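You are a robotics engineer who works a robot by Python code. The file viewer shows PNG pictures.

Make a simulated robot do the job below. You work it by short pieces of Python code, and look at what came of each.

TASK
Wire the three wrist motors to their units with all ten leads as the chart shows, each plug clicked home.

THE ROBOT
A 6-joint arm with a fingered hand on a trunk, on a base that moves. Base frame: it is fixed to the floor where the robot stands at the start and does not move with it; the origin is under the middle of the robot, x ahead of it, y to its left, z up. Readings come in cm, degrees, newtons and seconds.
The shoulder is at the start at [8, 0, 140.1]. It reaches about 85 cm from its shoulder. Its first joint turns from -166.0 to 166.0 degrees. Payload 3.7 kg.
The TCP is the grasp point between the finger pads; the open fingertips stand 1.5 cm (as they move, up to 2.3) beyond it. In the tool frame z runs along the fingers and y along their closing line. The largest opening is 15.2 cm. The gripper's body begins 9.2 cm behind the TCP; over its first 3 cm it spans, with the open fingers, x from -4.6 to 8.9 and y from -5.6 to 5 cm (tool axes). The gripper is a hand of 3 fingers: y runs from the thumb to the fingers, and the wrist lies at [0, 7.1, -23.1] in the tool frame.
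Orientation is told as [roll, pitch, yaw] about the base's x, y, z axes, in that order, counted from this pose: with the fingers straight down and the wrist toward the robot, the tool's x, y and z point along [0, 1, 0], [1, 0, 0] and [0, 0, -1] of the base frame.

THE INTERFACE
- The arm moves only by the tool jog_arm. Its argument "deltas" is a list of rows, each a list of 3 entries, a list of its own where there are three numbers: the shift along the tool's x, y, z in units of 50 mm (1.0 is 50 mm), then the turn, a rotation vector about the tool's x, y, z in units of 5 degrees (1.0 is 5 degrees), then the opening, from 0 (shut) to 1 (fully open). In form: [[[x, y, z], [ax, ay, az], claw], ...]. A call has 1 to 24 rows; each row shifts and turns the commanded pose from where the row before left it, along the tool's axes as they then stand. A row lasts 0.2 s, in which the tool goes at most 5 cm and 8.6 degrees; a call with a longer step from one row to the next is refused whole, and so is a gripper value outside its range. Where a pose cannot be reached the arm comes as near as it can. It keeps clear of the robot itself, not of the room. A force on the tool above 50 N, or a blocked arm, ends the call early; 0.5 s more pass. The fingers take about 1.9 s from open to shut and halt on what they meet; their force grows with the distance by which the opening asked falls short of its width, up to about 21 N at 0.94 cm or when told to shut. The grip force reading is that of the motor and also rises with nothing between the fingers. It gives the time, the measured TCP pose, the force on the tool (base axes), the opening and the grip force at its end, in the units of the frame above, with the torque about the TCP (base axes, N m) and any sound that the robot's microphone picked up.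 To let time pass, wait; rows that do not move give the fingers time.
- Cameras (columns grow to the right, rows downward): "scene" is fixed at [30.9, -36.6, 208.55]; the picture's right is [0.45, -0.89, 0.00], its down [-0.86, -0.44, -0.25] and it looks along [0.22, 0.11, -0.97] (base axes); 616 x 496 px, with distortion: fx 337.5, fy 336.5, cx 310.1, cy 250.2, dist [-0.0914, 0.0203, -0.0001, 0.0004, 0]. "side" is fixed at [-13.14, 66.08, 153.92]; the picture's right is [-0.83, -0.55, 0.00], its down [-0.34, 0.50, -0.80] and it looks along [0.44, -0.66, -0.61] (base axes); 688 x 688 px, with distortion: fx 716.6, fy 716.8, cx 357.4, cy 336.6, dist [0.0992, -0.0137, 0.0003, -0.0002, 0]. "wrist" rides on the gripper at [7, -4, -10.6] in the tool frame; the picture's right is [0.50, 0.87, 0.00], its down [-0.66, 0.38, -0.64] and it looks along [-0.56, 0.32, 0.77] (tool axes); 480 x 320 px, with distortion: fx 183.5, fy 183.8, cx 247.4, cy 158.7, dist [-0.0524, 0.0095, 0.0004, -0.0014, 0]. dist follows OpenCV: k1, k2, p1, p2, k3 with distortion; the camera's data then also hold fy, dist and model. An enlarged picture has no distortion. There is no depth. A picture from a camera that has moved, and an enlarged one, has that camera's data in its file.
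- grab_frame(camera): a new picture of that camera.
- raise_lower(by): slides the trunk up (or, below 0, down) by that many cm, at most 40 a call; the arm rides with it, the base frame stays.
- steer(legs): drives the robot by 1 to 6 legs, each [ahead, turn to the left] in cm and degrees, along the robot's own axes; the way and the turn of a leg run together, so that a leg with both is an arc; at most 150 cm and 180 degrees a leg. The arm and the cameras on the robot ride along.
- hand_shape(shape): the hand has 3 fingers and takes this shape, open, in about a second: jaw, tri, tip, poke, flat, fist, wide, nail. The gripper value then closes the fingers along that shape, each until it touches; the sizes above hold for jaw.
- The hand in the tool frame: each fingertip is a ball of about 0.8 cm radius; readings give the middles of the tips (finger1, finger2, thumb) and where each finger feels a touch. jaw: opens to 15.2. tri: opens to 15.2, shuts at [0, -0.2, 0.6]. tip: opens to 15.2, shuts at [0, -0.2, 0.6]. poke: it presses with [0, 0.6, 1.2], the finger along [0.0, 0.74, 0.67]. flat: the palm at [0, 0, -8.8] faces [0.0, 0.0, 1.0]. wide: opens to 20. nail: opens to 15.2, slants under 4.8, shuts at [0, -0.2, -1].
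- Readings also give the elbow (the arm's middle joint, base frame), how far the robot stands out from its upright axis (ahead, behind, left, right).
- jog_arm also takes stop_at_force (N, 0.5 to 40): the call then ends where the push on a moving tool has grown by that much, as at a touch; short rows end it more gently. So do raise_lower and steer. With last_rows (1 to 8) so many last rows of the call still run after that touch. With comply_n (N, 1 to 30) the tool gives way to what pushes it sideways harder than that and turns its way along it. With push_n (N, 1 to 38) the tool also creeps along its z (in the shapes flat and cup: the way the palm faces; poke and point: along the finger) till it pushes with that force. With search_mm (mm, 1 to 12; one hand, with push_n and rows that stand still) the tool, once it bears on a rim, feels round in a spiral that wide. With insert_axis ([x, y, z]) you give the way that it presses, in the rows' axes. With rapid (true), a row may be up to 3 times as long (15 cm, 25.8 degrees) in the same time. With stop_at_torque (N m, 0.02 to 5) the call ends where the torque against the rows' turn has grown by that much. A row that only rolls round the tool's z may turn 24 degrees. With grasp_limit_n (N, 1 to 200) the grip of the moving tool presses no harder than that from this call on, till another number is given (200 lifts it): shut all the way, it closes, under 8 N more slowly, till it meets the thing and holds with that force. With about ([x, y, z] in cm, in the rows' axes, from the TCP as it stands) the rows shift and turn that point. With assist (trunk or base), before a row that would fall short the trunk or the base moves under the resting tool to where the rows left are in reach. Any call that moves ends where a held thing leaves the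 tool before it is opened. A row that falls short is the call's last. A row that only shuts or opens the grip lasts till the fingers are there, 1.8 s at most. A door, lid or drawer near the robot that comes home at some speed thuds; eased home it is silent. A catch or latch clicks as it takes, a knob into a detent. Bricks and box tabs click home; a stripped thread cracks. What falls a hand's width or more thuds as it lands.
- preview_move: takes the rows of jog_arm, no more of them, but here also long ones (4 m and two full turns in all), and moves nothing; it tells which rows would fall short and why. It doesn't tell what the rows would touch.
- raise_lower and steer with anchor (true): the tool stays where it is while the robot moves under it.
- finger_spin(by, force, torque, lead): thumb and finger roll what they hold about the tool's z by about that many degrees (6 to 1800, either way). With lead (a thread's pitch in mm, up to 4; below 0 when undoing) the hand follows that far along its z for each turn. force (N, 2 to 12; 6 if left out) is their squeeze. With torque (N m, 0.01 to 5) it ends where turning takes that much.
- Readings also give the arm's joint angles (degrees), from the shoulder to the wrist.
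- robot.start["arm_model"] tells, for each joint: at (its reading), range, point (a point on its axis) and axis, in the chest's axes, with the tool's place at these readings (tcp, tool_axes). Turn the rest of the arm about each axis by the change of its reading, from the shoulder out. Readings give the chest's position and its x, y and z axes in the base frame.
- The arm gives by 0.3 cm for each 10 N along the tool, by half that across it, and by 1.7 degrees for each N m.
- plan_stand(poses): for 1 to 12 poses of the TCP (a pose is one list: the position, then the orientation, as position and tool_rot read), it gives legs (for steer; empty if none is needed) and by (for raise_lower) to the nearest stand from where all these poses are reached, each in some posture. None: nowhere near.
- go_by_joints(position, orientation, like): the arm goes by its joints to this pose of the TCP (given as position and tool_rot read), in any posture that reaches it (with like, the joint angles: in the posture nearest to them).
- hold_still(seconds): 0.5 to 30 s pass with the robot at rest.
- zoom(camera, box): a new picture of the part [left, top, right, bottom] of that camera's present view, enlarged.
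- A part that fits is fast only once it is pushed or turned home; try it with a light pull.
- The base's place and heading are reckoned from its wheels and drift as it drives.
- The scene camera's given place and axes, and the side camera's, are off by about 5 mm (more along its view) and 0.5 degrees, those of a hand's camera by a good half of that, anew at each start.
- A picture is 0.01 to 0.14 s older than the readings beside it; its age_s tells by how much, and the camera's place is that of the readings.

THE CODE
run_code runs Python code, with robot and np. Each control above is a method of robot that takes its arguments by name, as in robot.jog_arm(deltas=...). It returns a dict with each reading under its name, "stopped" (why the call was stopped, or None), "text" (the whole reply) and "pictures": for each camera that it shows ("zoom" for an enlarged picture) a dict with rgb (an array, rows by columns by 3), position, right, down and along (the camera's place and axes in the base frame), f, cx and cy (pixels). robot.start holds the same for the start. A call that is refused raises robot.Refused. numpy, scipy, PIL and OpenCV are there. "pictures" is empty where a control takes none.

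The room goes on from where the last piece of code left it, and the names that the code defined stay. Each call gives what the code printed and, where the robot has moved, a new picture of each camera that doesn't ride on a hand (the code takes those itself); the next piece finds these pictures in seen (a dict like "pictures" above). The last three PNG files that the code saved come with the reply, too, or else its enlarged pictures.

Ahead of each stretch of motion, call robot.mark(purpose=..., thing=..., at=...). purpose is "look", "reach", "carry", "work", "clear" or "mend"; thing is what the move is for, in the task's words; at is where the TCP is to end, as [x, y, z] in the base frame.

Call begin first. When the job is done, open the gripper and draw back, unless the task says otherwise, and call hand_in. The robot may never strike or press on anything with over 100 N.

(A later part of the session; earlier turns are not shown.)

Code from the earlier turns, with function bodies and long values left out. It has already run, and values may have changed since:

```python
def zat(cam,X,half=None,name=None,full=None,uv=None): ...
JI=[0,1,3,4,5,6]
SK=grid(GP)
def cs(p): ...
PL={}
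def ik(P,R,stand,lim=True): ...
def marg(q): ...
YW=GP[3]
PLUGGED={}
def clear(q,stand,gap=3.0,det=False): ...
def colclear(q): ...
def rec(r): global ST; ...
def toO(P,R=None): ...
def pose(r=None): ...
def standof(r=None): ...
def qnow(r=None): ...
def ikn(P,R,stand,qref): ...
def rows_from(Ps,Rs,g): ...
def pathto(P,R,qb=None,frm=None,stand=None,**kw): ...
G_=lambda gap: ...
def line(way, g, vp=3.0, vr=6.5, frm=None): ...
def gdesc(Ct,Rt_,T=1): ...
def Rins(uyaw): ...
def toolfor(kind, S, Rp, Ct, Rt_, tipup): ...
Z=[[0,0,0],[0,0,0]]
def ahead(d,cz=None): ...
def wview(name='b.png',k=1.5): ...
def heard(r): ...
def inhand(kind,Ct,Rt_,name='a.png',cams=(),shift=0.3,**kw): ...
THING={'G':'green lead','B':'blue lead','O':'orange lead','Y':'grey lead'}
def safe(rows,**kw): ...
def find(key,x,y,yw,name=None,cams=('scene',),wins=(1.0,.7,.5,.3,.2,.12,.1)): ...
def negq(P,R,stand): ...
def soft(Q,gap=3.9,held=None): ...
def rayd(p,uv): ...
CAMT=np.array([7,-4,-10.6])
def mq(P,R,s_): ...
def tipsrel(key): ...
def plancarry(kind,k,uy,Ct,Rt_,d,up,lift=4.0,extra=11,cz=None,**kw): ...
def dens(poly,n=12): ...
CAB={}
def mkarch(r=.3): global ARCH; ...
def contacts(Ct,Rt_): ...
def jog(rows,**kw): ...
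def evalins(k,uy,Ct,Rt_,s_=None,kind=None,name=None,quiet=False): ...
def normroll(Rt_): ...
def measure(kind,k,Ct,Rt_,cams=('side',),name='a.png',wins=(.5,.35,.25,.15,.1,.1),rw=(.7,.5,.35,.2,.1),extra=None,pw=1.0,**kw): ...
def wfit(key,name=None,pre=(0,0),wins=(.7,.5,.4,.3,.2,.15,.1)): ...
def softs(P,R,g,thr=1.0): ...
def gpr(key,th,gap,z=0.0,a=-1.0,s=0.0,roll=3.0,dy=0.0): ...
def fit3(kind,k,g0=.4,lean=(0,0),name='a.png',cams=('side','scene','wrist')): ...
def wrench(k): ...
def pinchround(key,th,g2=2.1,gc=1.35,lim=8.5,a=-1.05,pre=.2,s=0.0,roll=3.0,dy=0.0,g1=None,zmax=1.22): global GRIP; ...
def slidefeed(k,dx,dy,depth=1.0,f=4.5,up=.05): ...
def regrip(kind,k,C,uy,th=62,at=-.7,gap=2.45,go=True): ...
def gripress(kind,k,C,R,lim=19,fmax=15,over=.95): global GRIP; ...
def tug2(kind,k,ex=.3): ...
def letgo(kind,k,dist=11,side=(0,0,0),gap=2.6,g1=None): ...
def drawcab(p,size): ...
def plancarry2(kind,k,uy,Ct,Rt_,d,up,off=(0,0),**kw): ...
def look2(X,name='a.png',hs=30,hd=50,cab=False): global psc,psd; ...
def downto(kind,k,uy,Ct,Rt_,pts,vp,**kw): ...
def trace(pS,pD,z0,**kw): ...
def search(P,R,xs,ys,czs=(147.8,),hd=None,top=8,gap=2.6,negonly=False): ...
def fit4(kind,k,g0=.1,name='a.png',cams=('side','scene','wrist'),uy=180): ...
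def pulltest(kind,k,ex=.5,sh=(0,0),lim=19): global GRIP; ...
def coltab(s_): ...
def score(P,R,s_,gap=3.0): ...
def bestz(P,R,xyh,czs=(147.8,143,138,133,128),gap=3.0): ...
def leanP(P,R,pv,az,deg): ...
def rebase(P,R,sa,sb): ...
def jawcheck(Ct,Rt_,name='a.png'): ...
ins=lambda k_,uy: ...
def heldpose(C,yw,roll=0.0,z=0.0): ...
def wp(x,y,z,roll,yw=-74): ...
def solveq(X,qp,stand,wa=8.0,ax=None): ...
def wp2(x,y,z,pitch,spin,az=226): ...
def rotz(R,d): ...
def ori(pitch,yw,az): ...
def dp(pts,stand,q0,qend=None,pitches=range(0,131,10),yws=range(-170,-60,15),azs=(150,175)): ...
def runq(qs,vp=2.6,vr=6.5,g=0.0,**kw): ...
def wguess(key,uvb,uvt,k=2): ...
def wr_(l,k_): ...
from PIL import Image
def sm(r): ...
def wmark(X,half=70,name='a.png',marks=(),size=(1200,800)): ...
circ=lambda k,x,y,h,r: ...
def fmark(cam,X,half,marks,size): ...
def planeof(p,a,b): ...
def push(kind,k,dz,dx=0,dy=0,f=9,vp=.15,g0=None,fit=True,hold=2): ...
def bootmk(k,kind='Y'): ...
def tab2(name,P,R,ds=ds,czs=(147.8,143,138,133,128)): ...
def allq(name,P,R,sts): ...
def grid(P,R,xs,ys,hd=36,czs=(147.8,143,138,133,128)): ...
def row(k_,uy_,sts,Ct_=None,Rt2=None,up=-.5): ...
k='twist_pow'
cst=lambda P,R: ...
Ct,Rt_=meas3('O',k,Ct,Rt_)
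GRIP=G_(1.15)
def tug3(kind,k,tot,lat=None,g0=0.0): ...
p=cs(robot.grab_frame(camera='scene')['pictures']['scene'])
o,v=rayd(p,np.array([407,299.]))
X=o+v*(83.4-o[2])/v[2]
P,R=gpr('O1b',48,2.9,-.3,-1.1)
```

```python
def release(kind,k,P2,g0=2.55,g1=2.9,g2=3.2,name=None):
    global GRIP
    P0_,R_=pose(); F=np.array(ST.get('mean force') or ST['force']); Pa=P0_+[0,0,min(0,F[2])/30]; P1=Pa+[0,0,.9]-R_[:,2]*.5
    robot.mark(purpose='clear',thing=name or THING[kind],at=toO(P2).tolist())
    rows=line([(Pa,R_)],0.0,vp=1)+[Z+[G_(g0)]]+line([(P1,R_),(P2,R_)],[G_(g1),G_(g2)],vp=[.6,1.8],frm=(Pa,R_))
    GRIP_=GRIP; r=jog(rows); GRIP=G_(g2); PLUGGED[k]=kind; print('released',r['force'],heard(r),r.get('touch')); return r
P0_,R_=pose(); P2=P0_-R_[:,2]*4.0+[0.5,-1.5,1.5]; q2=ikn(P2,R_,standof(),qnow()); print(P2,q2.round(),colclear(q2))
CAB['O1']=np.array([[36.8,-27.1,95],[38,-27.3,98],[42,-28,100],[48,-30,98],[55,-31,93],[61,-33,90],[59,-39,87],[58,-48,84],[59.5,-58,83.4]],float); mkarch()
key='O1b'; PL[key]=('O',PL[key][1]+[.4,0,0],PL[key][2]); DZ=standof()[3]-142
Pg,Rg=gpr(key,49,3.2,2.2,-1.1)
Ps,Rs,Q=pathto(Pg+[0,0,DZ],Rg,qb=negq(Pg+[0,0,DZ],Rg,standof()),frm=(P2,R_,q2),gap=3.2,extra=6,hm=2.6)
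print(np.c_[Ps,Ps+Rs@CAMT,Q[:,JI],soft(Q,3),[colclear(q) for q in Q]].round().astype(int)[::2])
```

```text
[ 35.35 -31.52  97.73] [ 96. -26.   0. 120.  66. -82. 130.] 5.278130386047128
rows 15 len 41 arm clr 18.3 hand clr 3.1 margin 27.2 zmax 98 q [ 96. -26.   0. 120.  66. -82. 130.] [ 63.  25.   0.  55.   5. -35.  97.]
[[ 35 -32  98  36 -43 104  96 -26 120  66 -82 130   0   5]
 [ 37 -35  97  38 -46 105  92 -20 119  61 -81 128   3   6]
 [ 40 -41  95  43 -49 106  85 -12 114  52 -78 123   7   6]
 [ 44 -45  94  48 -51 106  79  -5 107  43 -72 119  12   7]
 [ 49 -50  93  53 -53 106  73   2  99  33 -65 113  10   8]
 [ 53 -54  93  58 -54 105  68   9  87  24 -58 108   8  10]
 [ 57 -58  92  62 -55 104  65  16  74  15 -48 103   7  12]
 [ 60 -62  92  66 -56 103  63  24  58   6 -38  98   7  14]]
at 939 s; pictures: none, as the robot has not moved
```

```python
r=release('O','twist_pow',P2,name='orange lead (twist motor power port)')
def hover2(key,cz,th=49,gap=3.2,z=2.2,a=-1.1,extra=6,**kw):
    global GRIP
    DZ=standof()[3]-cz; Pg,Rg=gpr(key,th,gap,z,a)
    Ps,Rs,Q=pathto(Pg+[0,0,DZ],Rg,qb=negq(Pg+[0,0,DZ],Rg,standof()),gap=gap,extra=extra,hm=2.6,**kw)
    robot.mark(purpose='reach',thing=THING['O'],at=toO(Pg-[0,0,z+.2]).tolist())
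    r=safe(rows_from(Ps,Rs,G_(gap))); GRIP=G_(gap); print(r['force'],pose()[0]-Pg)
    if r['stopped']: return
    if abs(DZ)>.5: r=rec(robot.raise_lower(by=float(-(pose()[0][2]-Pg[2])))); print(r['stopped'],r['force'],pose()[0]-Pg,standof(),qnow())
    wfit(key,'a.png',wins=(.9,.6,.45,.3,.2,.15,.1)); print(tipsrel(key))
if abs(r['force'][2])<2 and not r['stopped']: hover2('O1b',142)
```

```text
released [-0.8, 0.2, 0.5] [] None
rows 15 len 41 arm clr 18.3 hand clr 3.2 margin 26.6 zmax 98 q [ 95. -26.   0. 120.  66. -81. 131.] [ 63.  25.   0.  55.   5. -36.  97.]
[0.2, 0.3, -0.8] [-0.09  0.03  5.49]
None [0.0, 0.1, -0.2] [-0.15 -0.06 -0.1 ] (np.float64(6.676510647987486), np.float64(-34.27859627684761), 36.14911151608441, np.float64(142.12694374586624)) [ 63.1  25.1   0.   54.6   5.4 -35.9  96.8]
O1b moved [0.19 0.3  0.  ] yaw -81.1 -> -80.9 (0.011, 93, 102, [102], [])
[[1.57, -0.58, 5.93], [-0.81, -2.52, 3.12], [-0.86, 1.69, 3.31]]
at 947 s; pictures: scene, side, a.png
```

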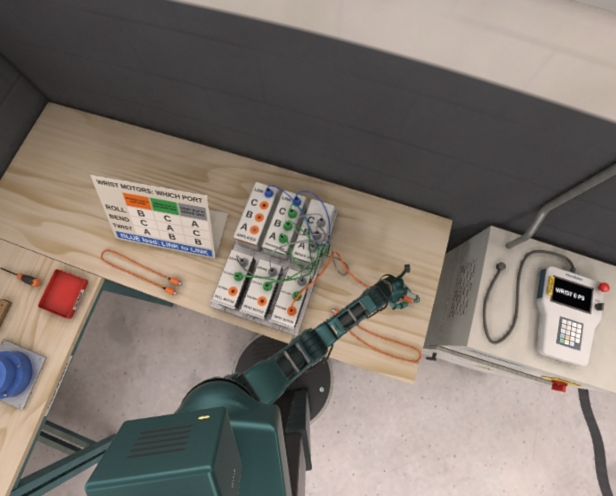

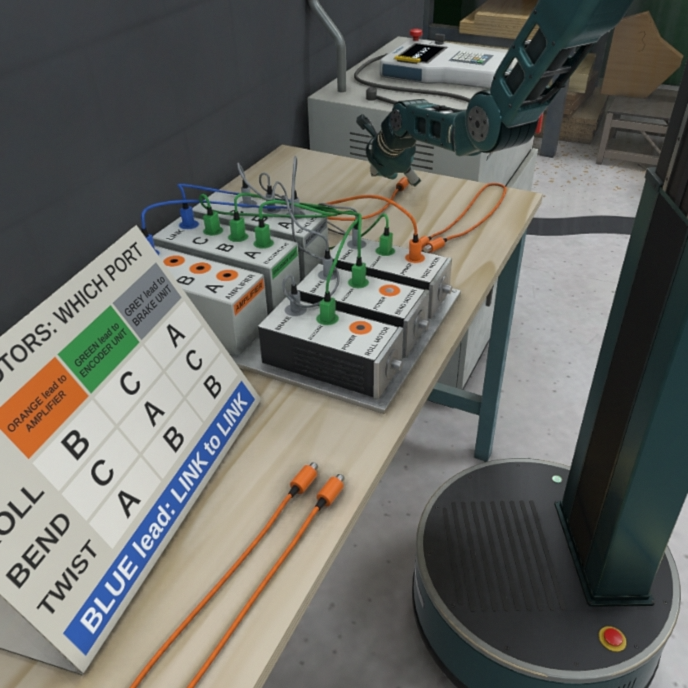

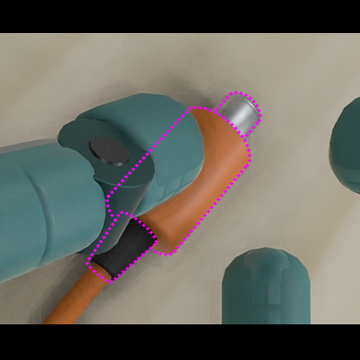

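```python
def inO(Ct,Rt_,name='a.png',wins=(.6,.45,.3,.2,.15,.1)):
    Ct,Rt_=inhand('O',Ct,Rt_,name=name,wins=wins); Rt_=normroll(Rt_); print(gdesc(Ct,Rt_),contacts(Ct,Rt_)); return Ct,Rt_
CO,RO=np.array([-0.3,-0.0,1.48]),Rt_.copy()
def pickO(key,dest,th=48,lift=1.8,a=-1.1):
    r=jog(line([gpr(key,th,2.9,.55,a,0,3,1)],G_(2.9),vp=.55),stop_at_force=2.5); print(r['force'],r.get('touch'))
    if r['stopped']: return
    wfit(key,'b.png',wins=(.4,.3,.2,.15,.1)); print(tipsrel(key))
    if not pinchround(key,th,g2=2.9,gc=1.5,lim=12,a=a,dy=1,pre=.2,roll=2.5): return
    robot.mark(purpose='carry',thing=THING['O'],at=toO(SK[dest]+[0,0,3]).tolist())
    P_,R_=pose(); r=jog(line([(P_+[0,0,lift],R_)],0.0,vp=.6)); print(r['force'],sm(r))
    return inO(CO,RO)
Ct,Rt_=pickO('O1b','ampA')
```

```text
[0.8, 0.2, 0.0] None
O1b moved [ 0.06 -0.04  0.  ] yaw -80.9 -> -80.7 (0.011, 125, 132, [132], [])
[[1.29, -0.07, 4.35], [-1.03, -1.9, 1.52], [-0.94, 2.03, 1.83]]
STOPPED: stopped in row 6: the force on the tool changed by as much as was aske
[[1.2, -0.15, 3.65], [-1.15, -1.95, 1.05], [-1.11, 1.86, 1.14]] [-0.6, -0.5, 1.1] [None, [-2.75, 1.01, 1.08], None] 3.81
[[-0.2, -0.05, 2.85], [-1.21, -1.58, 1.05], [-1.17, 1.47, 1.14]] [-0.52, -0.17, 2.75] [[0.57, 0.6, 1.1], [-1.31, 0.34, 0.48], [-0.22, -1.23, 0.6]] 2.11 11.6 3.05
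[-0.6, 0.9, -0.8] (953.0, 3.05, np.float64(1.9), 2.05, 8.5, [True, True, True], [60.2, -62.3, 85.9], [[0.93, 0.54, 0.13], [-1.58, 0.92, 0.51], [-0.02, -1.7, 0.62]])
in hand [-0.2  -0.03  1.52] (0.007, 100, 103, [103], []) theta 52.7 side 0.1 roll -9.6 tips(a,s,u) [[-0.34, -0.24, 1.84], [-1.24, -1.5, -0.21], [-1.13, 1.51, 0.26]]
theta 52.7 side 0.1 roll -0.1 tips(a,s,u) [[-0.34, 0.07, 1.85], [-1.24, -1.52, 0.04], [-1.13, 1.53, 0.01]] [([0.08, -0.24, 0.94], 76), ([-1.26, -0.96, 0.04], 3), ([-1.1, 0.94, -0.0], 0)]
at 953 s; pictures: scene, side, b.png, a.png
```

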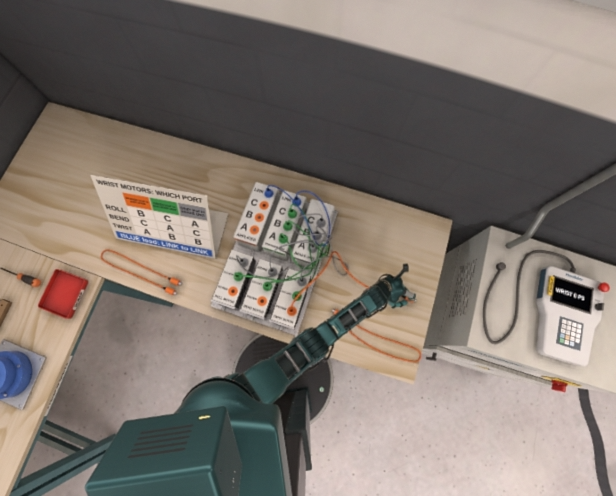

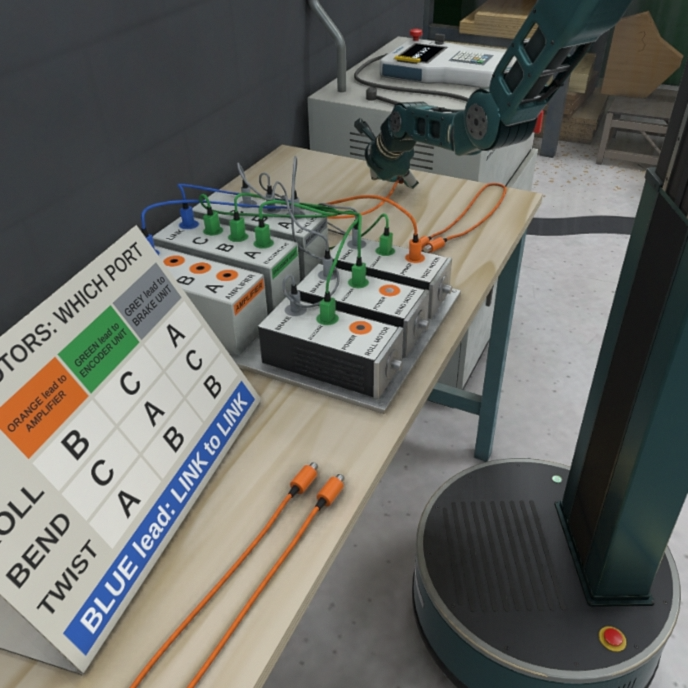

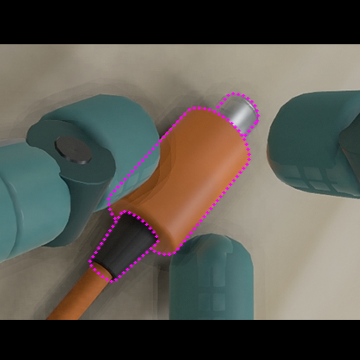

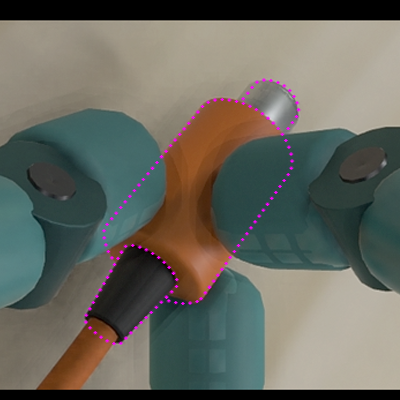

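```python
k='ampA'; uy=190
way=np.array([[60.2,-62.3,86],[59,-56,102],[57,-42,116],[56,-25,120],[56,-10,115],[56,-2,104]]); W_=dens(way,12)
cst=lambda P,R:.6*np.linalg.norm(P[:,None]-W_[None],axis=2).min(1)
CABO1=CAB.pop('O1'); mkarch()
PAD=3.0; pre,rows,Ps,Rs,Q=plancarry('O',k,uy,Ct,Rt_,0,5.5,lift=0,extra=8,vp=2.6,vr=6,cost=cst); PAD=2
print([round(colclear(q),1) for q in Q[::2]])
print(np.c_[[(R@Rt_)[:,0] for R in Rs[::3]]].round(2))
```

```text
rows 44 len 85 arm clr 11.3 hand clr 1.7 margin 12.8 zmax 120 q [ 63.  26.   0.  53.   8. -36.  94.] [-13.  15.   0. 103. -58. -84. -89.]
[[  0  61 -62  86  66 -56  97  63  26  53   8 -36  94  10  16  10  16]
 [  2  61 -61  88  66 -54  98  61  22  61   3 -39  91   8  14   8  14]
 [  4  60 -60  92  65 -51 100  59  16  72  -3 -42  86   7  12   7  12]
 [  6  60 -59  96  63 -48 101  56  11  83 -10 -46  81   6  11   6  11]
 [  8  59 -57 100  62 -45 103  53   7  92 -15 -50  74   5  10   5  10]
 [ 10  59 -55 103  60 -42 105  50   3 100 -21 -53  68   6   9   6   9]
 [ 12  58 -52 107  59 -39 106  46   0 107 -26 -56  60   5   8   5   8]
 [ 14  58 -49 111  57 -36 107  42  -3 114 -31 -59  52   6   8   6   8]
 [ 16  57 -45 114  55 -33 108  37  -6 120 -36 -61  44   7   7   7   7]
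 [ 18  57 -41 116  53 -31 109  32  -8 125 -40 -64  36   8   7   8   7]
 [ 20  57 -37 118  51 -28 109  27  -9 129 -44 -66  26   9   5   9   5]
 [ 22  56 -33 119  50 -26 110  21 -10 132 -47 -67  17  11   5  11   5]
 [ 24  56 -28 120  48 -24 110  15 -11 133 -50 -69   7  12   5  12   5]
 [ 26  56 -24 120  47 -22 110  10 -10 134 -53 -71  -3  12   6  12   6]
 [ 28  56 -20 119  46 -21 110   5  -8 134 -54 -72 -13  13   6  13   6]
 [ 30  56 -16 118  46 -19 110   1  -6 132 -56 -74 -24  13   6  13   6]
 [ 32  56 -12 116  46 -18 109  -3  -3 130 -57 -76 -34  13   5  13   5]
 [ 34  56  -9 114  46 -17 109  -6   0 127 -58 -77 -44  13   5  13   5]
 [ 36  56  -7 112  46 -15 109  -8   3 122 -58 -79 -55  13   5  13   5]
 [ 38  56  -5 109  47 -14 109 -10   6 118 -58 -80 -64  12   5  12   5]
 [ 40  56  -4 107  47 -14 109 -11   9 112 -58 -82 -74  12   4  12   4]
 [ 42  56  -3 104  48 -13 109 -12  13 107 -58 -83 -83  11   3  11   3]
 [ 44  55  -2 103  48 -12 109 -13  15 103 -58 -84 -89  10   2  10   2]]
[np.float64(15.0), np.float64(14.2), np.float64(13.2), np.float64(12.1), np.float64(11.1), np.float64(10.1), np.float64(8.9), np.float64(7.8), np.float64(6.6), np.float64(5.5), np.float64(4.6), np.float64(4.0), np.float64(3.8), np.float64(4.2), np.float64(5.0), np.float64(6.3), np.float64(7.9), np.float64(9.7), np.float64(11.6), np.float64(13.5), np.float64(15.4), np.float64(17.1), np.float64(18.3)]
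[[ 0.18 -0.98 -0.09]
 [ 0.32 -0.94  0.1 ]
 [ 0.47 -0.83  0.3 ]
 [ 0.61 -0.65  0.45]
 [ 0.73 -0.43  0.54]
 [ 0.82 -0.18  0.54]
 [ 0.87  0.08  0.48]
 [ 0.88  0.32  0.35]
 [ 0.83  0.53  0.16]
 [ 0.75  0.66 -0.06]
 [ 0.63  0.71 -0.3 ]
 [ 0.5   0.67 -0.54]
 [ 0.36  0.55 -0.76]
 [ 0.21  0.35 -0.91]
 [ 0.06  0.11 -0.99]]
at 953 s; pictures: none, as the robot has not moved
```

```python
look2(np.array([55,-12,97]),'a.png',hs=45,hd=75,cab=False)
look2(np.array([55,-12,97]),'b.png',hs=45,hd=75,cab=True)
for uy_ in (200,208,216,224,232,262,270,278,286):
    P,R=toolfor('O',SK[k],Rins(YW+uy_),Ct,Rt_,-1)
    for cz in (142,147.6): print(uy_,cz,[(q[JI].round().astype(int).tolist(),round(marg(q))) for q in ik(P,R,ahead(0,cz))],(P+R@CAMT).round(1))
```

```text
200 142 [([-9, 9, 97, -54, -66, -86], 49)] [ 50.3 -13.3 102.3]
200 147.6 [([-9, 8, 85, -59, -60, -75], 55)] [ 50.3 -13.3 102.3]
208 142 [([-5, 6, 100, -46, -58, -95], 47)] [ 51.9 -14.  102.3]
208 147.6 [([-5, 6, 88, -53, -50, -84], 59), ([-5, 6, 88, 127, 50, 96], 5)] [ 51.9 -14.  102.3]
216 142 [([0, 5, 102, -36, -51, -106], 45), ([0, 5, 102, 144, 51, 74], 4)] [ 53.6 -14.5 102.3]
216 147.6 [([0, 5, 90, -44, -41, -96], 57), ([0, 5, 90, 136, 41, 84], 14)] [ 53.6 -14.5 102.3]
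224 142 [([4, 5, 102, -23, -45, -121], 45), ([4, 5, 102, 157, 45, 59], 7)] [ 55.4 -14.8 102.3]
224 147.6 [([4, 4, 90, -29, -34, -112], 57), ([4, 4, 90, 151, 34, 68], 13)] [ 55.4 -14.8 102.3]
232 142 [([9, 5, 101, -7, -41, -138], 34)] [ 57.2 -14.8 102.3]
232 147.6 [([9, 5, 90, -9, -29, -135], 37)] [ 57.2 -14.8 102.3]
262 142 [([22, 15, 88, 45, -53, 166], 6), ([22, 15, 88, -135, 53, -14], 2)] [ 63.5 -12.7 102.3]
262 147.6 [([22, 15, 76, 53, -45, 154], 18), ([22, 15, 76, -127, 45, -26], 10)] [ 63.5 -12.7 102.3]
270 142 [([23, 19, 82, 52, -59, 157], 15)] [ 64.9 -11.6 102.3]
270 147.6 [([23, 20, 69, 59, -52, 144], 28), ([23, 20, 69, -121, 52, -36], 3)] [ 64.9 -11.6 102.3]
278 142 [([25, 24, 75, 58, -64, 148], 24)] [ 66.1 -10.3 102.3]
278 147.6 [([25, 25, 61, 64, -58, 135], 37)] [ 66.1 -10.3 102.3]
286 142 [([25, 29, 66, 62, -70, 140], 32)] [ 67.2  -8.9 102.3]
286 147.6 [([25, 31, 50, 67, -64, 127], 34)] [ 67.2  -8.9 102.3]
at 953 s; pictures: a.png, b.png
```

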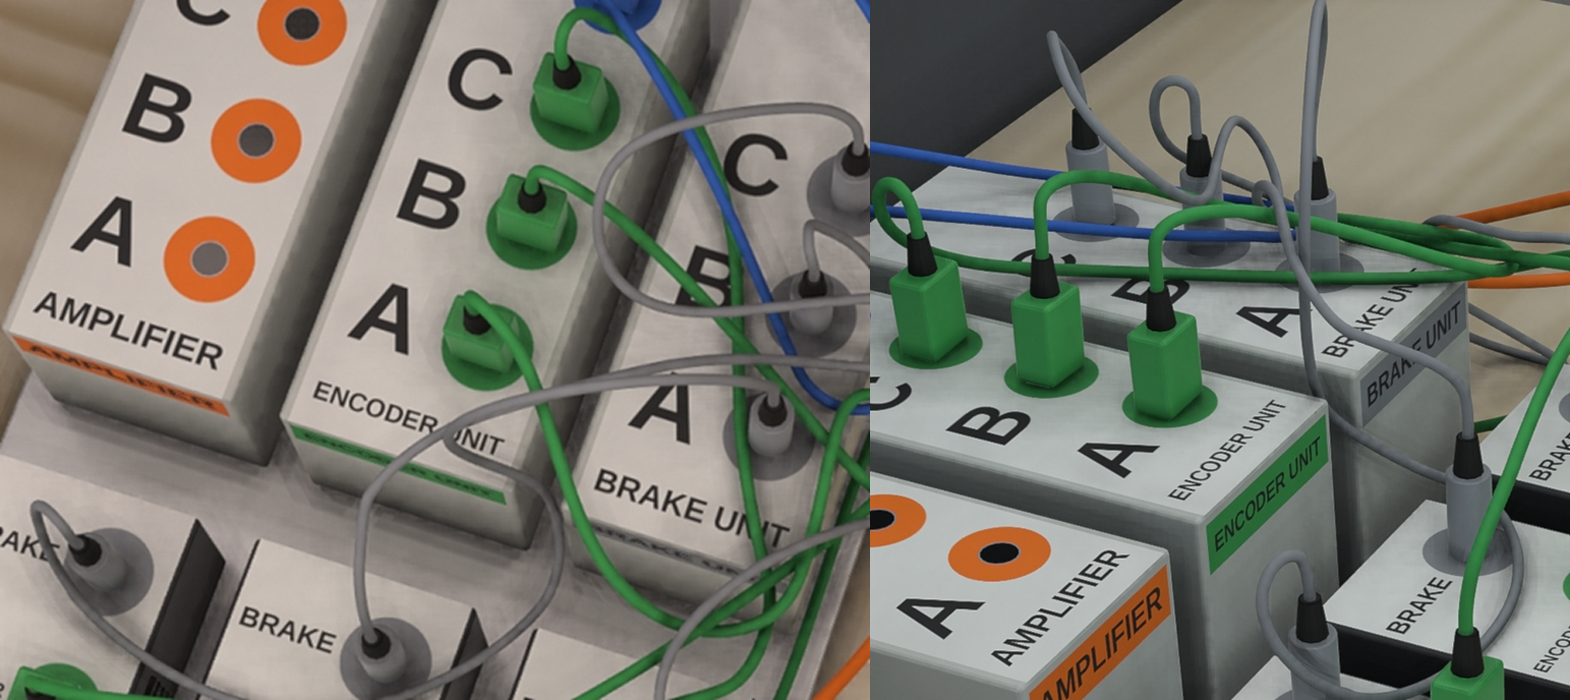

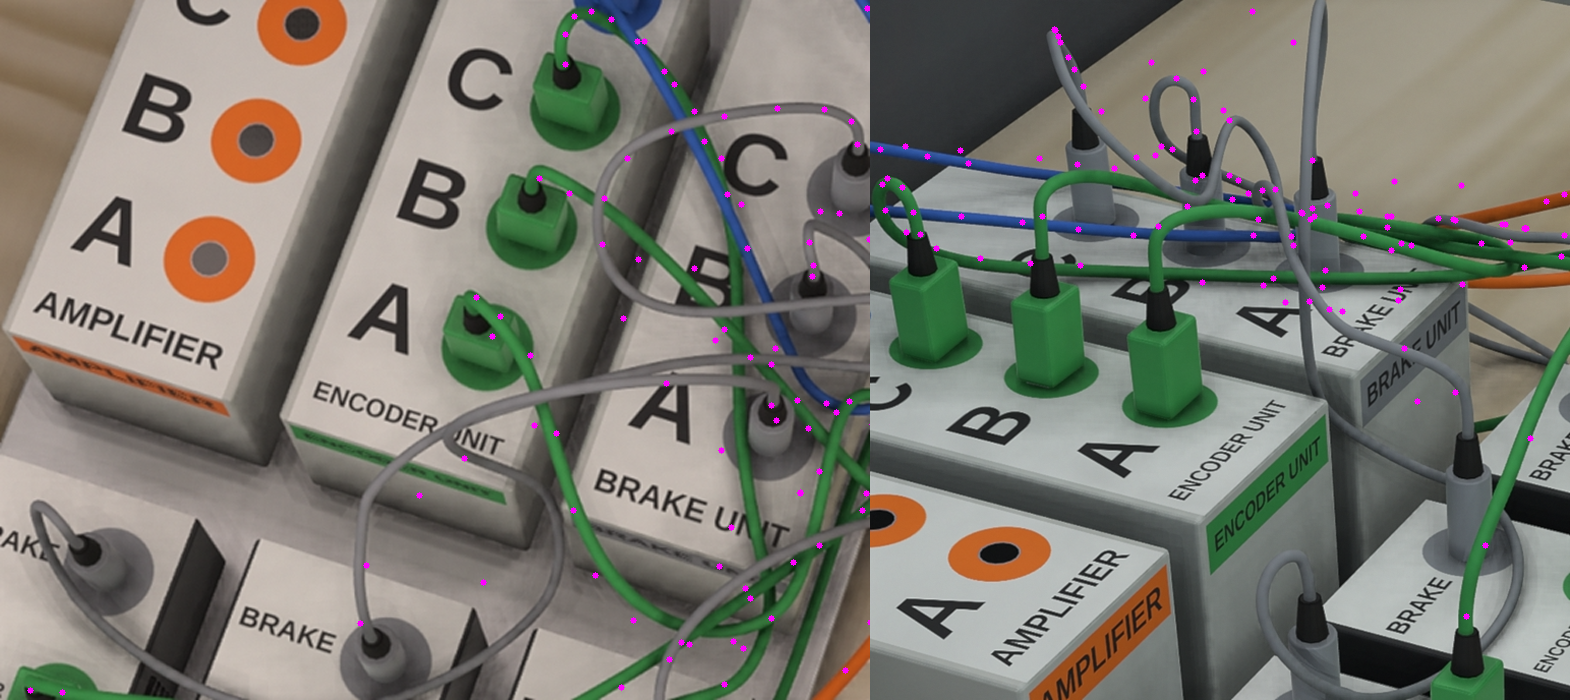

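```python
look2(np.array([55,-12,97]),'a.png',hs=45,hd=75,cab=False)
X=trace([(773,405),(765,388),(720,381),(670,378),(610,383),(550,394),(490,411),(455,428),(452,445),(490,462),(540,485),(558,530),(548,590),(510,640),(450,682)],
 [(1318,160),(1322,90),(1322,20),(1318,5),(1310,80),(1305,200),(1305,330),(1315,395),(1370,440),(1440,478),(1500,500),(1518,540),(1505,620),(1470,675)],[98,101,103,103.5,103,101,98,96,95,94,93.5,93,92.5,92,92])
print(X.round(1)); CAB['Y3']=X; mkarch()
for uy_ in (212,219,226,268,274,280,286,292):
    P,R=toolfor('O',SK[k],Rins(YW+uy_),Ct,Rt_,-1.25); print(uy_,softs(P,R,1.9,1.2))
```

```text
[[ 59.4 -23.9  98.7]
 [ 59.5 -23.6 100.3]
 [ 58.3 -22.4 102.9]
 [ 57.6 -20.9 103.1]
 [ 56.4 -19.3 103.7]
 [ 55.2 -17.6 103.6]
 [ 53.9 -15.9 102.7]
 [ 53.3 -14.7 100.8]
 [ 53.2 -14.4  98.2]
 [ 53.8 -15.4  95.4]
 [ 54.4 -16.9  92.7]
 [ 53.5 -18.   91.1]
 [ 51.5 -18.6  90. ]
 [ 49.1 -18.3  90.3]
 [ 46.6 -17.1  90.9]]
212 ({'Y3': (-1.0, 20)}, {'units': (-0.1, 0)})
219 ({'G1': (1.0, 20), 'Y3': (-1.5, 20)}, {'units': (-0.1, 0)})
226 ({'G1': (0.0, 20), 'Y3': (-0.1, 20)}, {'units': (-0.1, 0)})
268 ({'G1': (0.2, 5), 'G3': (1.1, 20)}, {'units': (-0.1, 0), 'encA': (0.7, 4)})
274 ({'G1': (0.4, 5)}, {'units': (-0.1, 0), 'encA': (0.8, 4)})
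280 ({'G1': (1.0, 5), 'G2': (0.9, 20)}, {'units': (-0.1, 0), 'encA': (1.2, 4)})
286 ({}, {'units': (-0.1, 0), 'encB': (1.9, 4), 'encA': (1.8, 4)})
292 ({}, {'units': (-0.1, 0), 'encB': (1.6, 4)})
at 953 s; pictures: a.png
```

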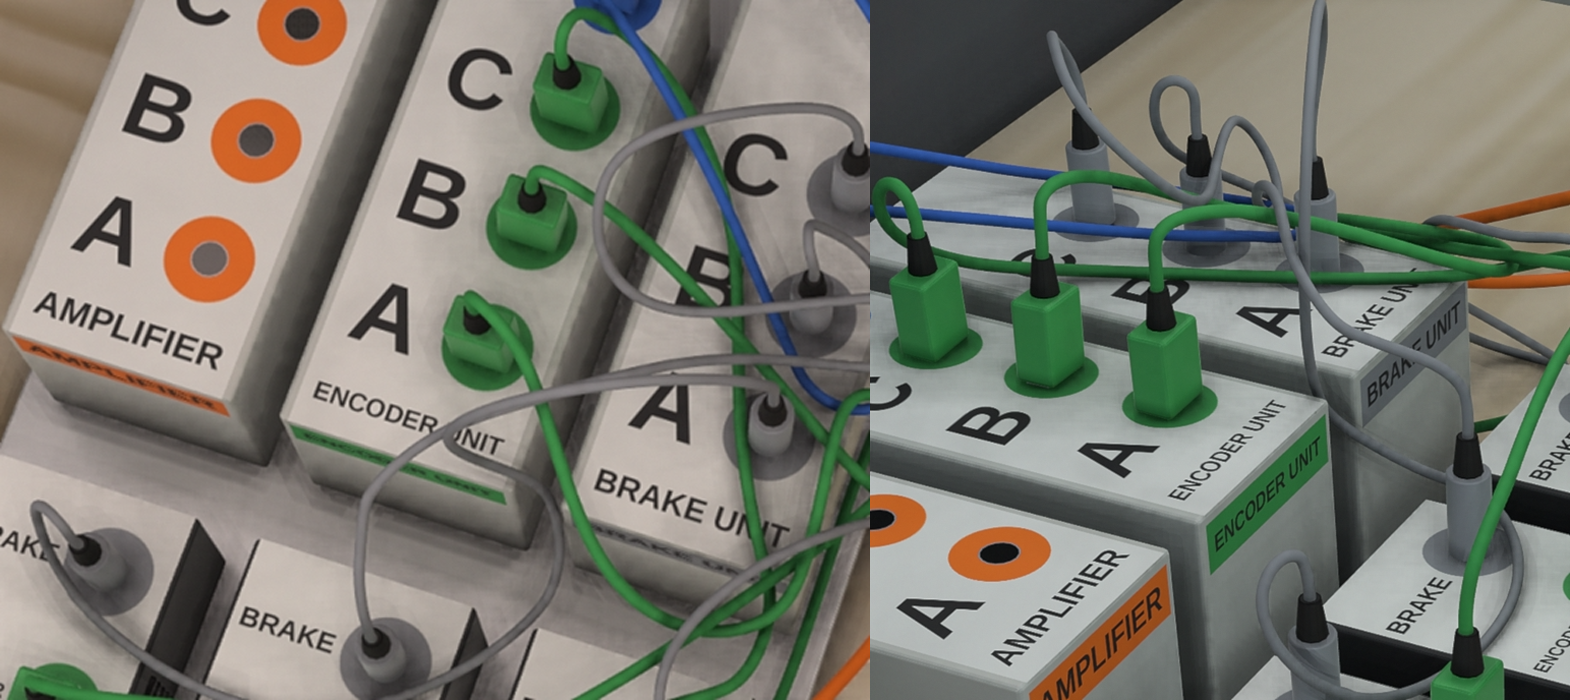

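```python
uy=287
PAD=3.0; pre,rows,Ps,Rs,Q=plancarry('O',k,uy,Ct,Rt_,0,6.0,lift=0,extra=8,vp=2.6,vr=6,cost=cst); PAD=2
print([round(colclear(q),1) for q in Q[::2]])
print(np.c_[[(R@Rt_)[:,0] for R in Rs[::3]]].round(2))
for cz in (142,147.5):
    P,R=toolfor('O',SK[k],Rins(YW+uy),Ct,Rt_,-1.25); print(cz,mq(P,R,ahead(0,cz)),negq(P,R,ahead(0,cz)).round())
```

```text
rows 35 len 84 arm clr 12.0 hand clr 1.7 margin 6.3 zmax 119 q [ 63.  26.   0.  53.   8. -36.  94.] [ 25.  30.   0.  78.  59. -78. 152.]
[[  0  61 -62  86  66 -56  97  63  26  53   8 -36  94  10  16  10  16]
 [  2  61 -61  90  65 -56 101  63  21  68   9 -42  97   9  16   9  16]
 [  4  60 -59  94  64 -54 106  63  15  85  12 -49 101   9  17   9  17]
 [  6  59 -57  99  62 -53 112  63  12  98  16 -54 105  10  18  10  18]
 [  8  59 -55 103  60 -51 116  63   9 110  19 -59 109  11  19  11  19]
 [ 10  58 -52 108  58 -49 121  63   8 120  23 -63 114  11  19  11  19]
 [ 12  58 -48 111  56 -47 124  62   7 128  27 -67 119  11  18  11  18]
 [ 14  58 -44 114  55 -44 127  61   7 134  32 -71 125  11  17  11  17]
 [ 16  58 -39 117  55 -41 129  59   8 139  37 -73 130  11  16  11  16]
 [ 18  58 -35 118  55 -38 131  56   9 140  41 -75 135  10  14  10  14]
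 [ 20  58 -30 119  56 -34 131  52  11 141  44 -77 140   9  12   9  12]
 [ 22  57 -24 119  56 -30 131  46  12 140  46 -78 144   9  11   9  11]
 [ 24  56 -19 119  57 -25 130  40  13 138  46 -79 147   8  11   8  11]
 [ 26  56 -14 117  58 -21 129  35  15 133  47 -80 150   7   8   7   8]
 [ 28  56 -10 115  60 -16 126  29  18 125  48 -80 152   6   6   6   6]
 [ 30  56  -6 112  63 -12 122  26  22 112  51 -80 153   6   6   6   6]
 [ 32  57  -4 108  65  -9 116  24  27  97  54 -80 153   6   4   6   4]
 [ 34  57  -3 104  67  -9 110  25  30  81  58 -78 152   6   1   6   1]]
[np.float64(15.0), np.float64(13.5), np.float64(12.1), np.float64(11.2), np.float64(10.6), np.float64(10.2), np.float64(10.1), np.float64(10.2), np.float64(10.7), np.float64(11.5), np.float64(12.6), np.float64(13.7), np.float64(15.0), np.float64(16.7), np.float64(18.6), np.float64(21.0), np.float64(23.3), np.float64(24.7)]
[[ 0.18 -0.98 -0.09]
 [ 0.16 -0.98 -0.12]
 [ 0.17 -0.97 -0.18]
 [ 0.23 -0.94 -0.25]
 [ 0.33 -0.88 -0.33]
 [ 0.47 -0.78 -0.42]
 [ 0.59 -0.62 -0.51]
 [ 0.67 -0.45 -0.6 ]
 [ 0.68 -0.29 -0.67]
 [ 0.6  -0.15 -0.78]
 [ 0.42 -0.06 -0.91]
 [ 0.14 -0.02 -0.99]]
142  33/  9/ 2 [ 25.  29.   0.  64.  62. -70. 139.]
147.5  31/  9/ 2 [ 25.  32.   0.  47.  68. -64. 125.]
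at 953 s; pictures: none, as the robot has not moved
```

```python
robot.mark(purpose='carry',thing='orange lead (amplifier port A)',at=toO(SK[k]+[0,0,3]).tolist())
r=safe(rows[:23],grasp_limit_n=16); print(sm(r),r['force'])
look2(np.array([52,-28,102]),'b.png',hs=75,hd=130)
```

```text
(958.2, 3.05, np.float64(1.84), 2.09, 10.2, [True, True, True], [56.1, -22.2, 118.3], [[0.98, 0.64, 0.29], [-1.58, 0.92, 0.51], [-0.02, -1.7, 0.62]]) [-0.1, 0.0, -1.1]
at 958 s; pictures: scene, side, b.png
```

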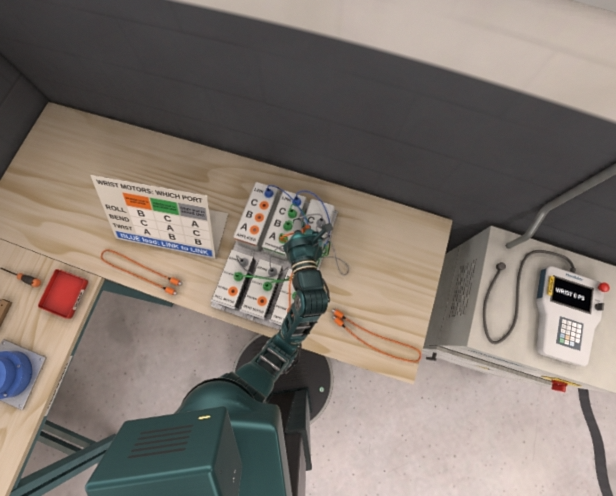

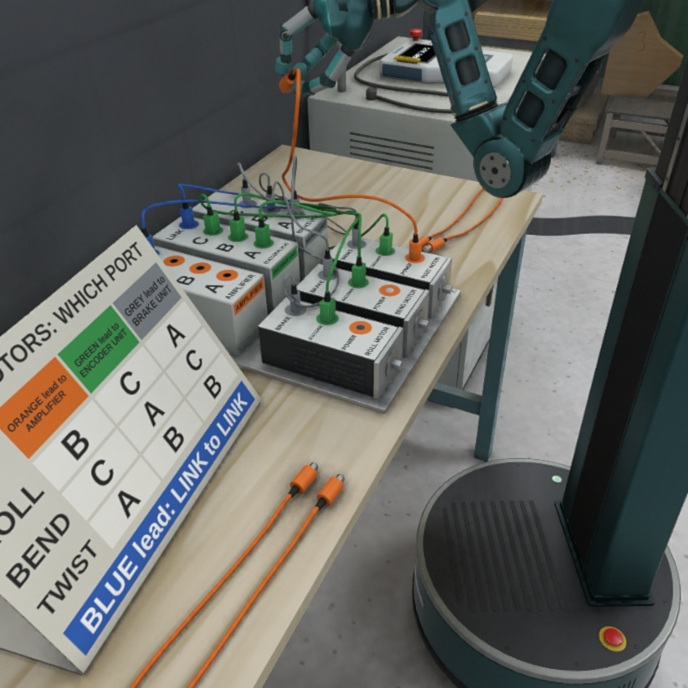

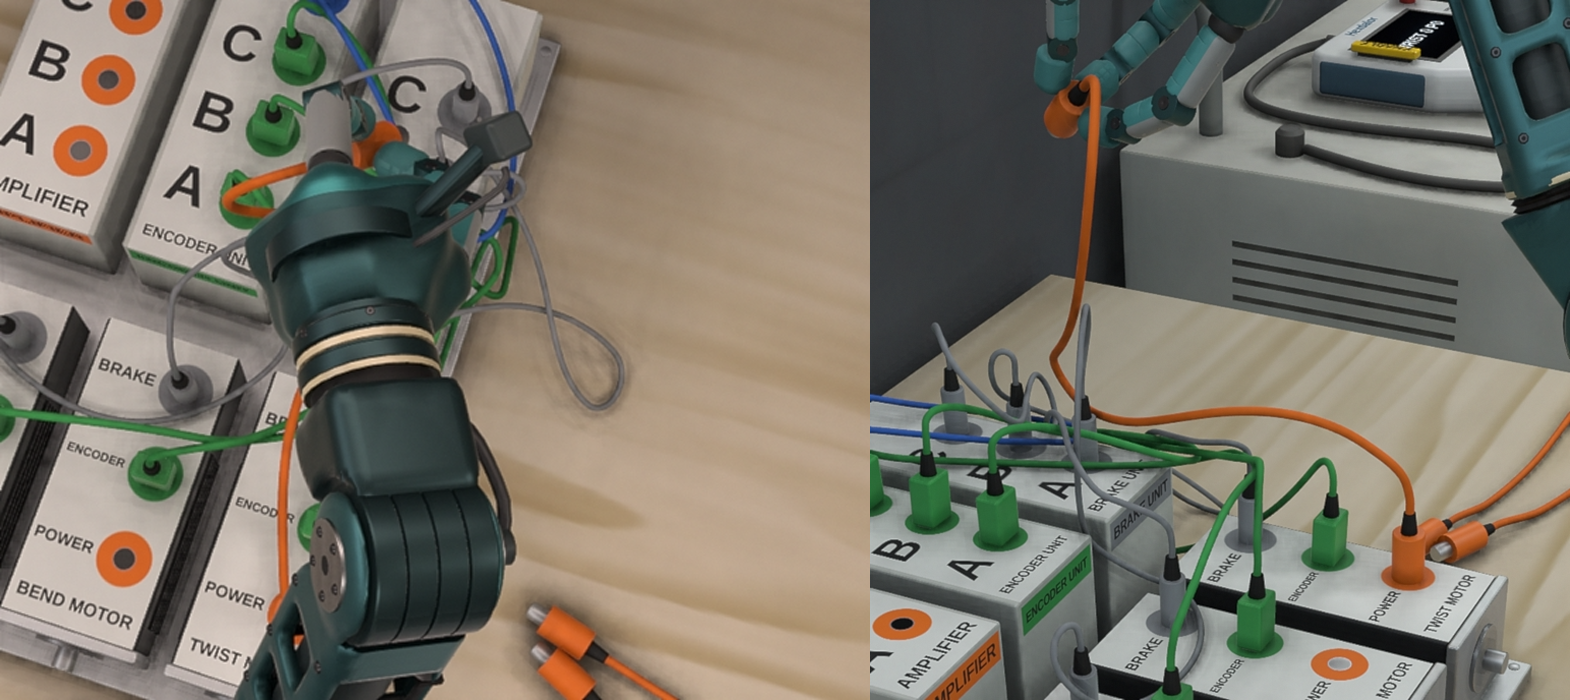

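```python
p=zat('side',np.array([57,-22,100]),half=45); Image.fromarray(p['rgb']).resize((800,800),Image.LANCZOS).save('a.png'); wview('b.png',2.5)
```

```text
at 958 s; pictures: a.png, b.png
```

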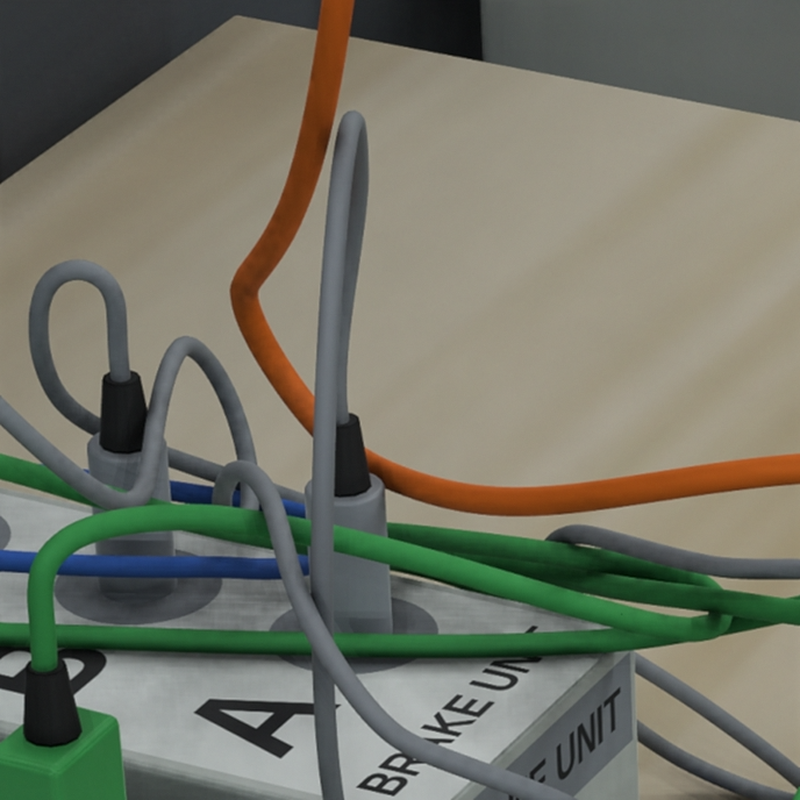

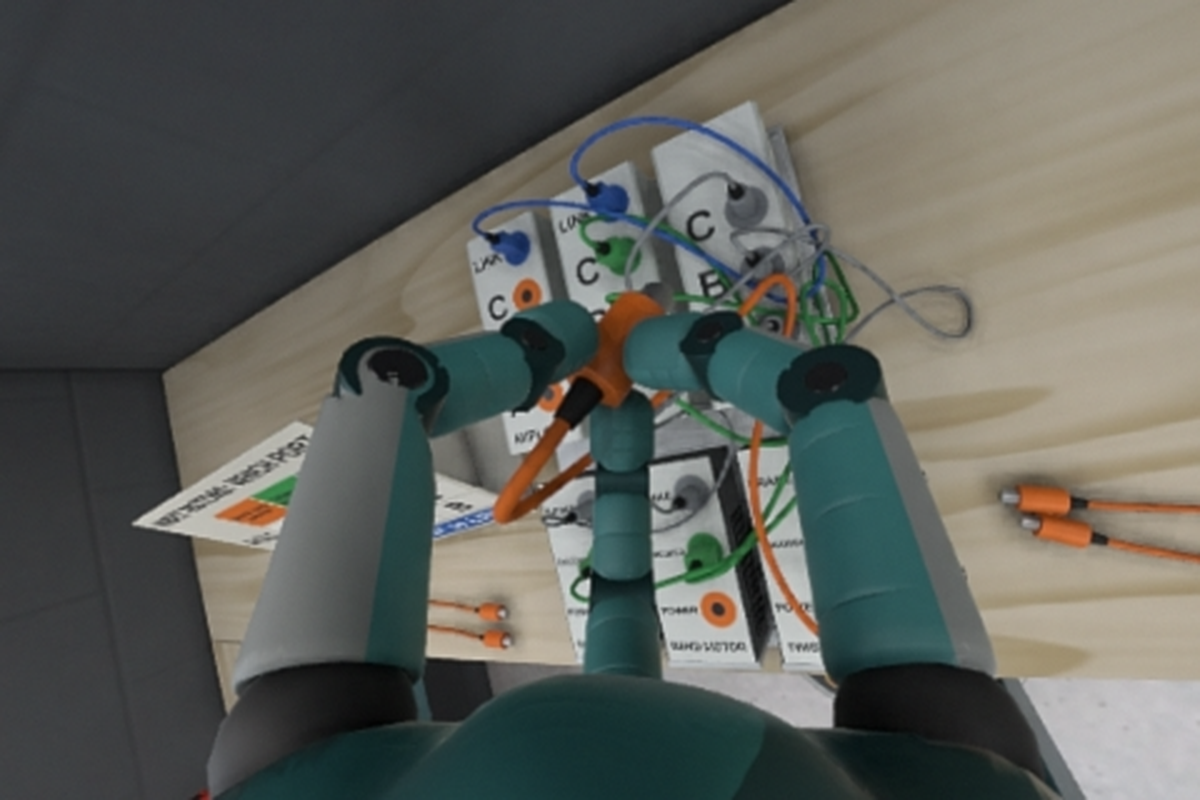

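```python
r=safe(rows[23:]); print(sm(r),r['force'])
Ct,Rt_=inO(Ct,Rt_,'c.png')
Ct,Rt_=measure('O',k,Ct,Rt_,pw=0)
look2(np.array([55,-12,100]),'b.png',hs=55,hd=90)
```

```text
(961.3, 2.99, np.float64(1.96), 1.81, 6.5, [True, True, True], [56.4, -3.3, 102.7], [[0.63, 0.36, 0.23], [-1.59, 0.84, 0.63], [-0.02, -1.7, 0.62]]) [-0.7, -0.9, -0.7]
in hand [-0.32 -0.07  1.81] (0.011, 91, 99, [99], []) theta 54.9 side -1.7 roll -6.2 tips(a,s,u) [[-0.69, -0.07, 1.75], [-1.38, -1.39, -0.01], [-1.25, 1.57, 0.39]]
theta 54.9 side -1.7 roll 1.2 tips(a,s,u) [[-0.69, 0.16, 1.75], [-1.38, -1.38, 0.17], [-1.25, 1.6, 0.19]] [([-0.34, -0.17, 1.09], 81), ([-1.35, -0.85, 0.19], 13), ([-1.33, 1.12, 0.24], 12)]
rings {'ampB': 72, 'encA': 51, 'ampA': 72, 'bend_brake': 48, 'bend_enc': 38, 'roll_pow': 15} res 0.007 seen-read [ 0.22 -0.27 -0.21] rot [ 0.07  0.15 -0.65]
(0.016, 209, 238, [100, 138], [[0.0, 0.0]])
tip-socket (rig) [ 0.23 -0.06  5.59] lean -0.4 3.8 u yaw 105.8
theta 56.4 side -0.8 roll 0.5 tips(a,s,u) [[-0.62, 0.03, 1.6], [-1.24, -1.5, -0.01], [-1.16, 1.49, 0.04]] 6.5
at 961 s; pictures: scene, side, c.png, a.png, b.png
```

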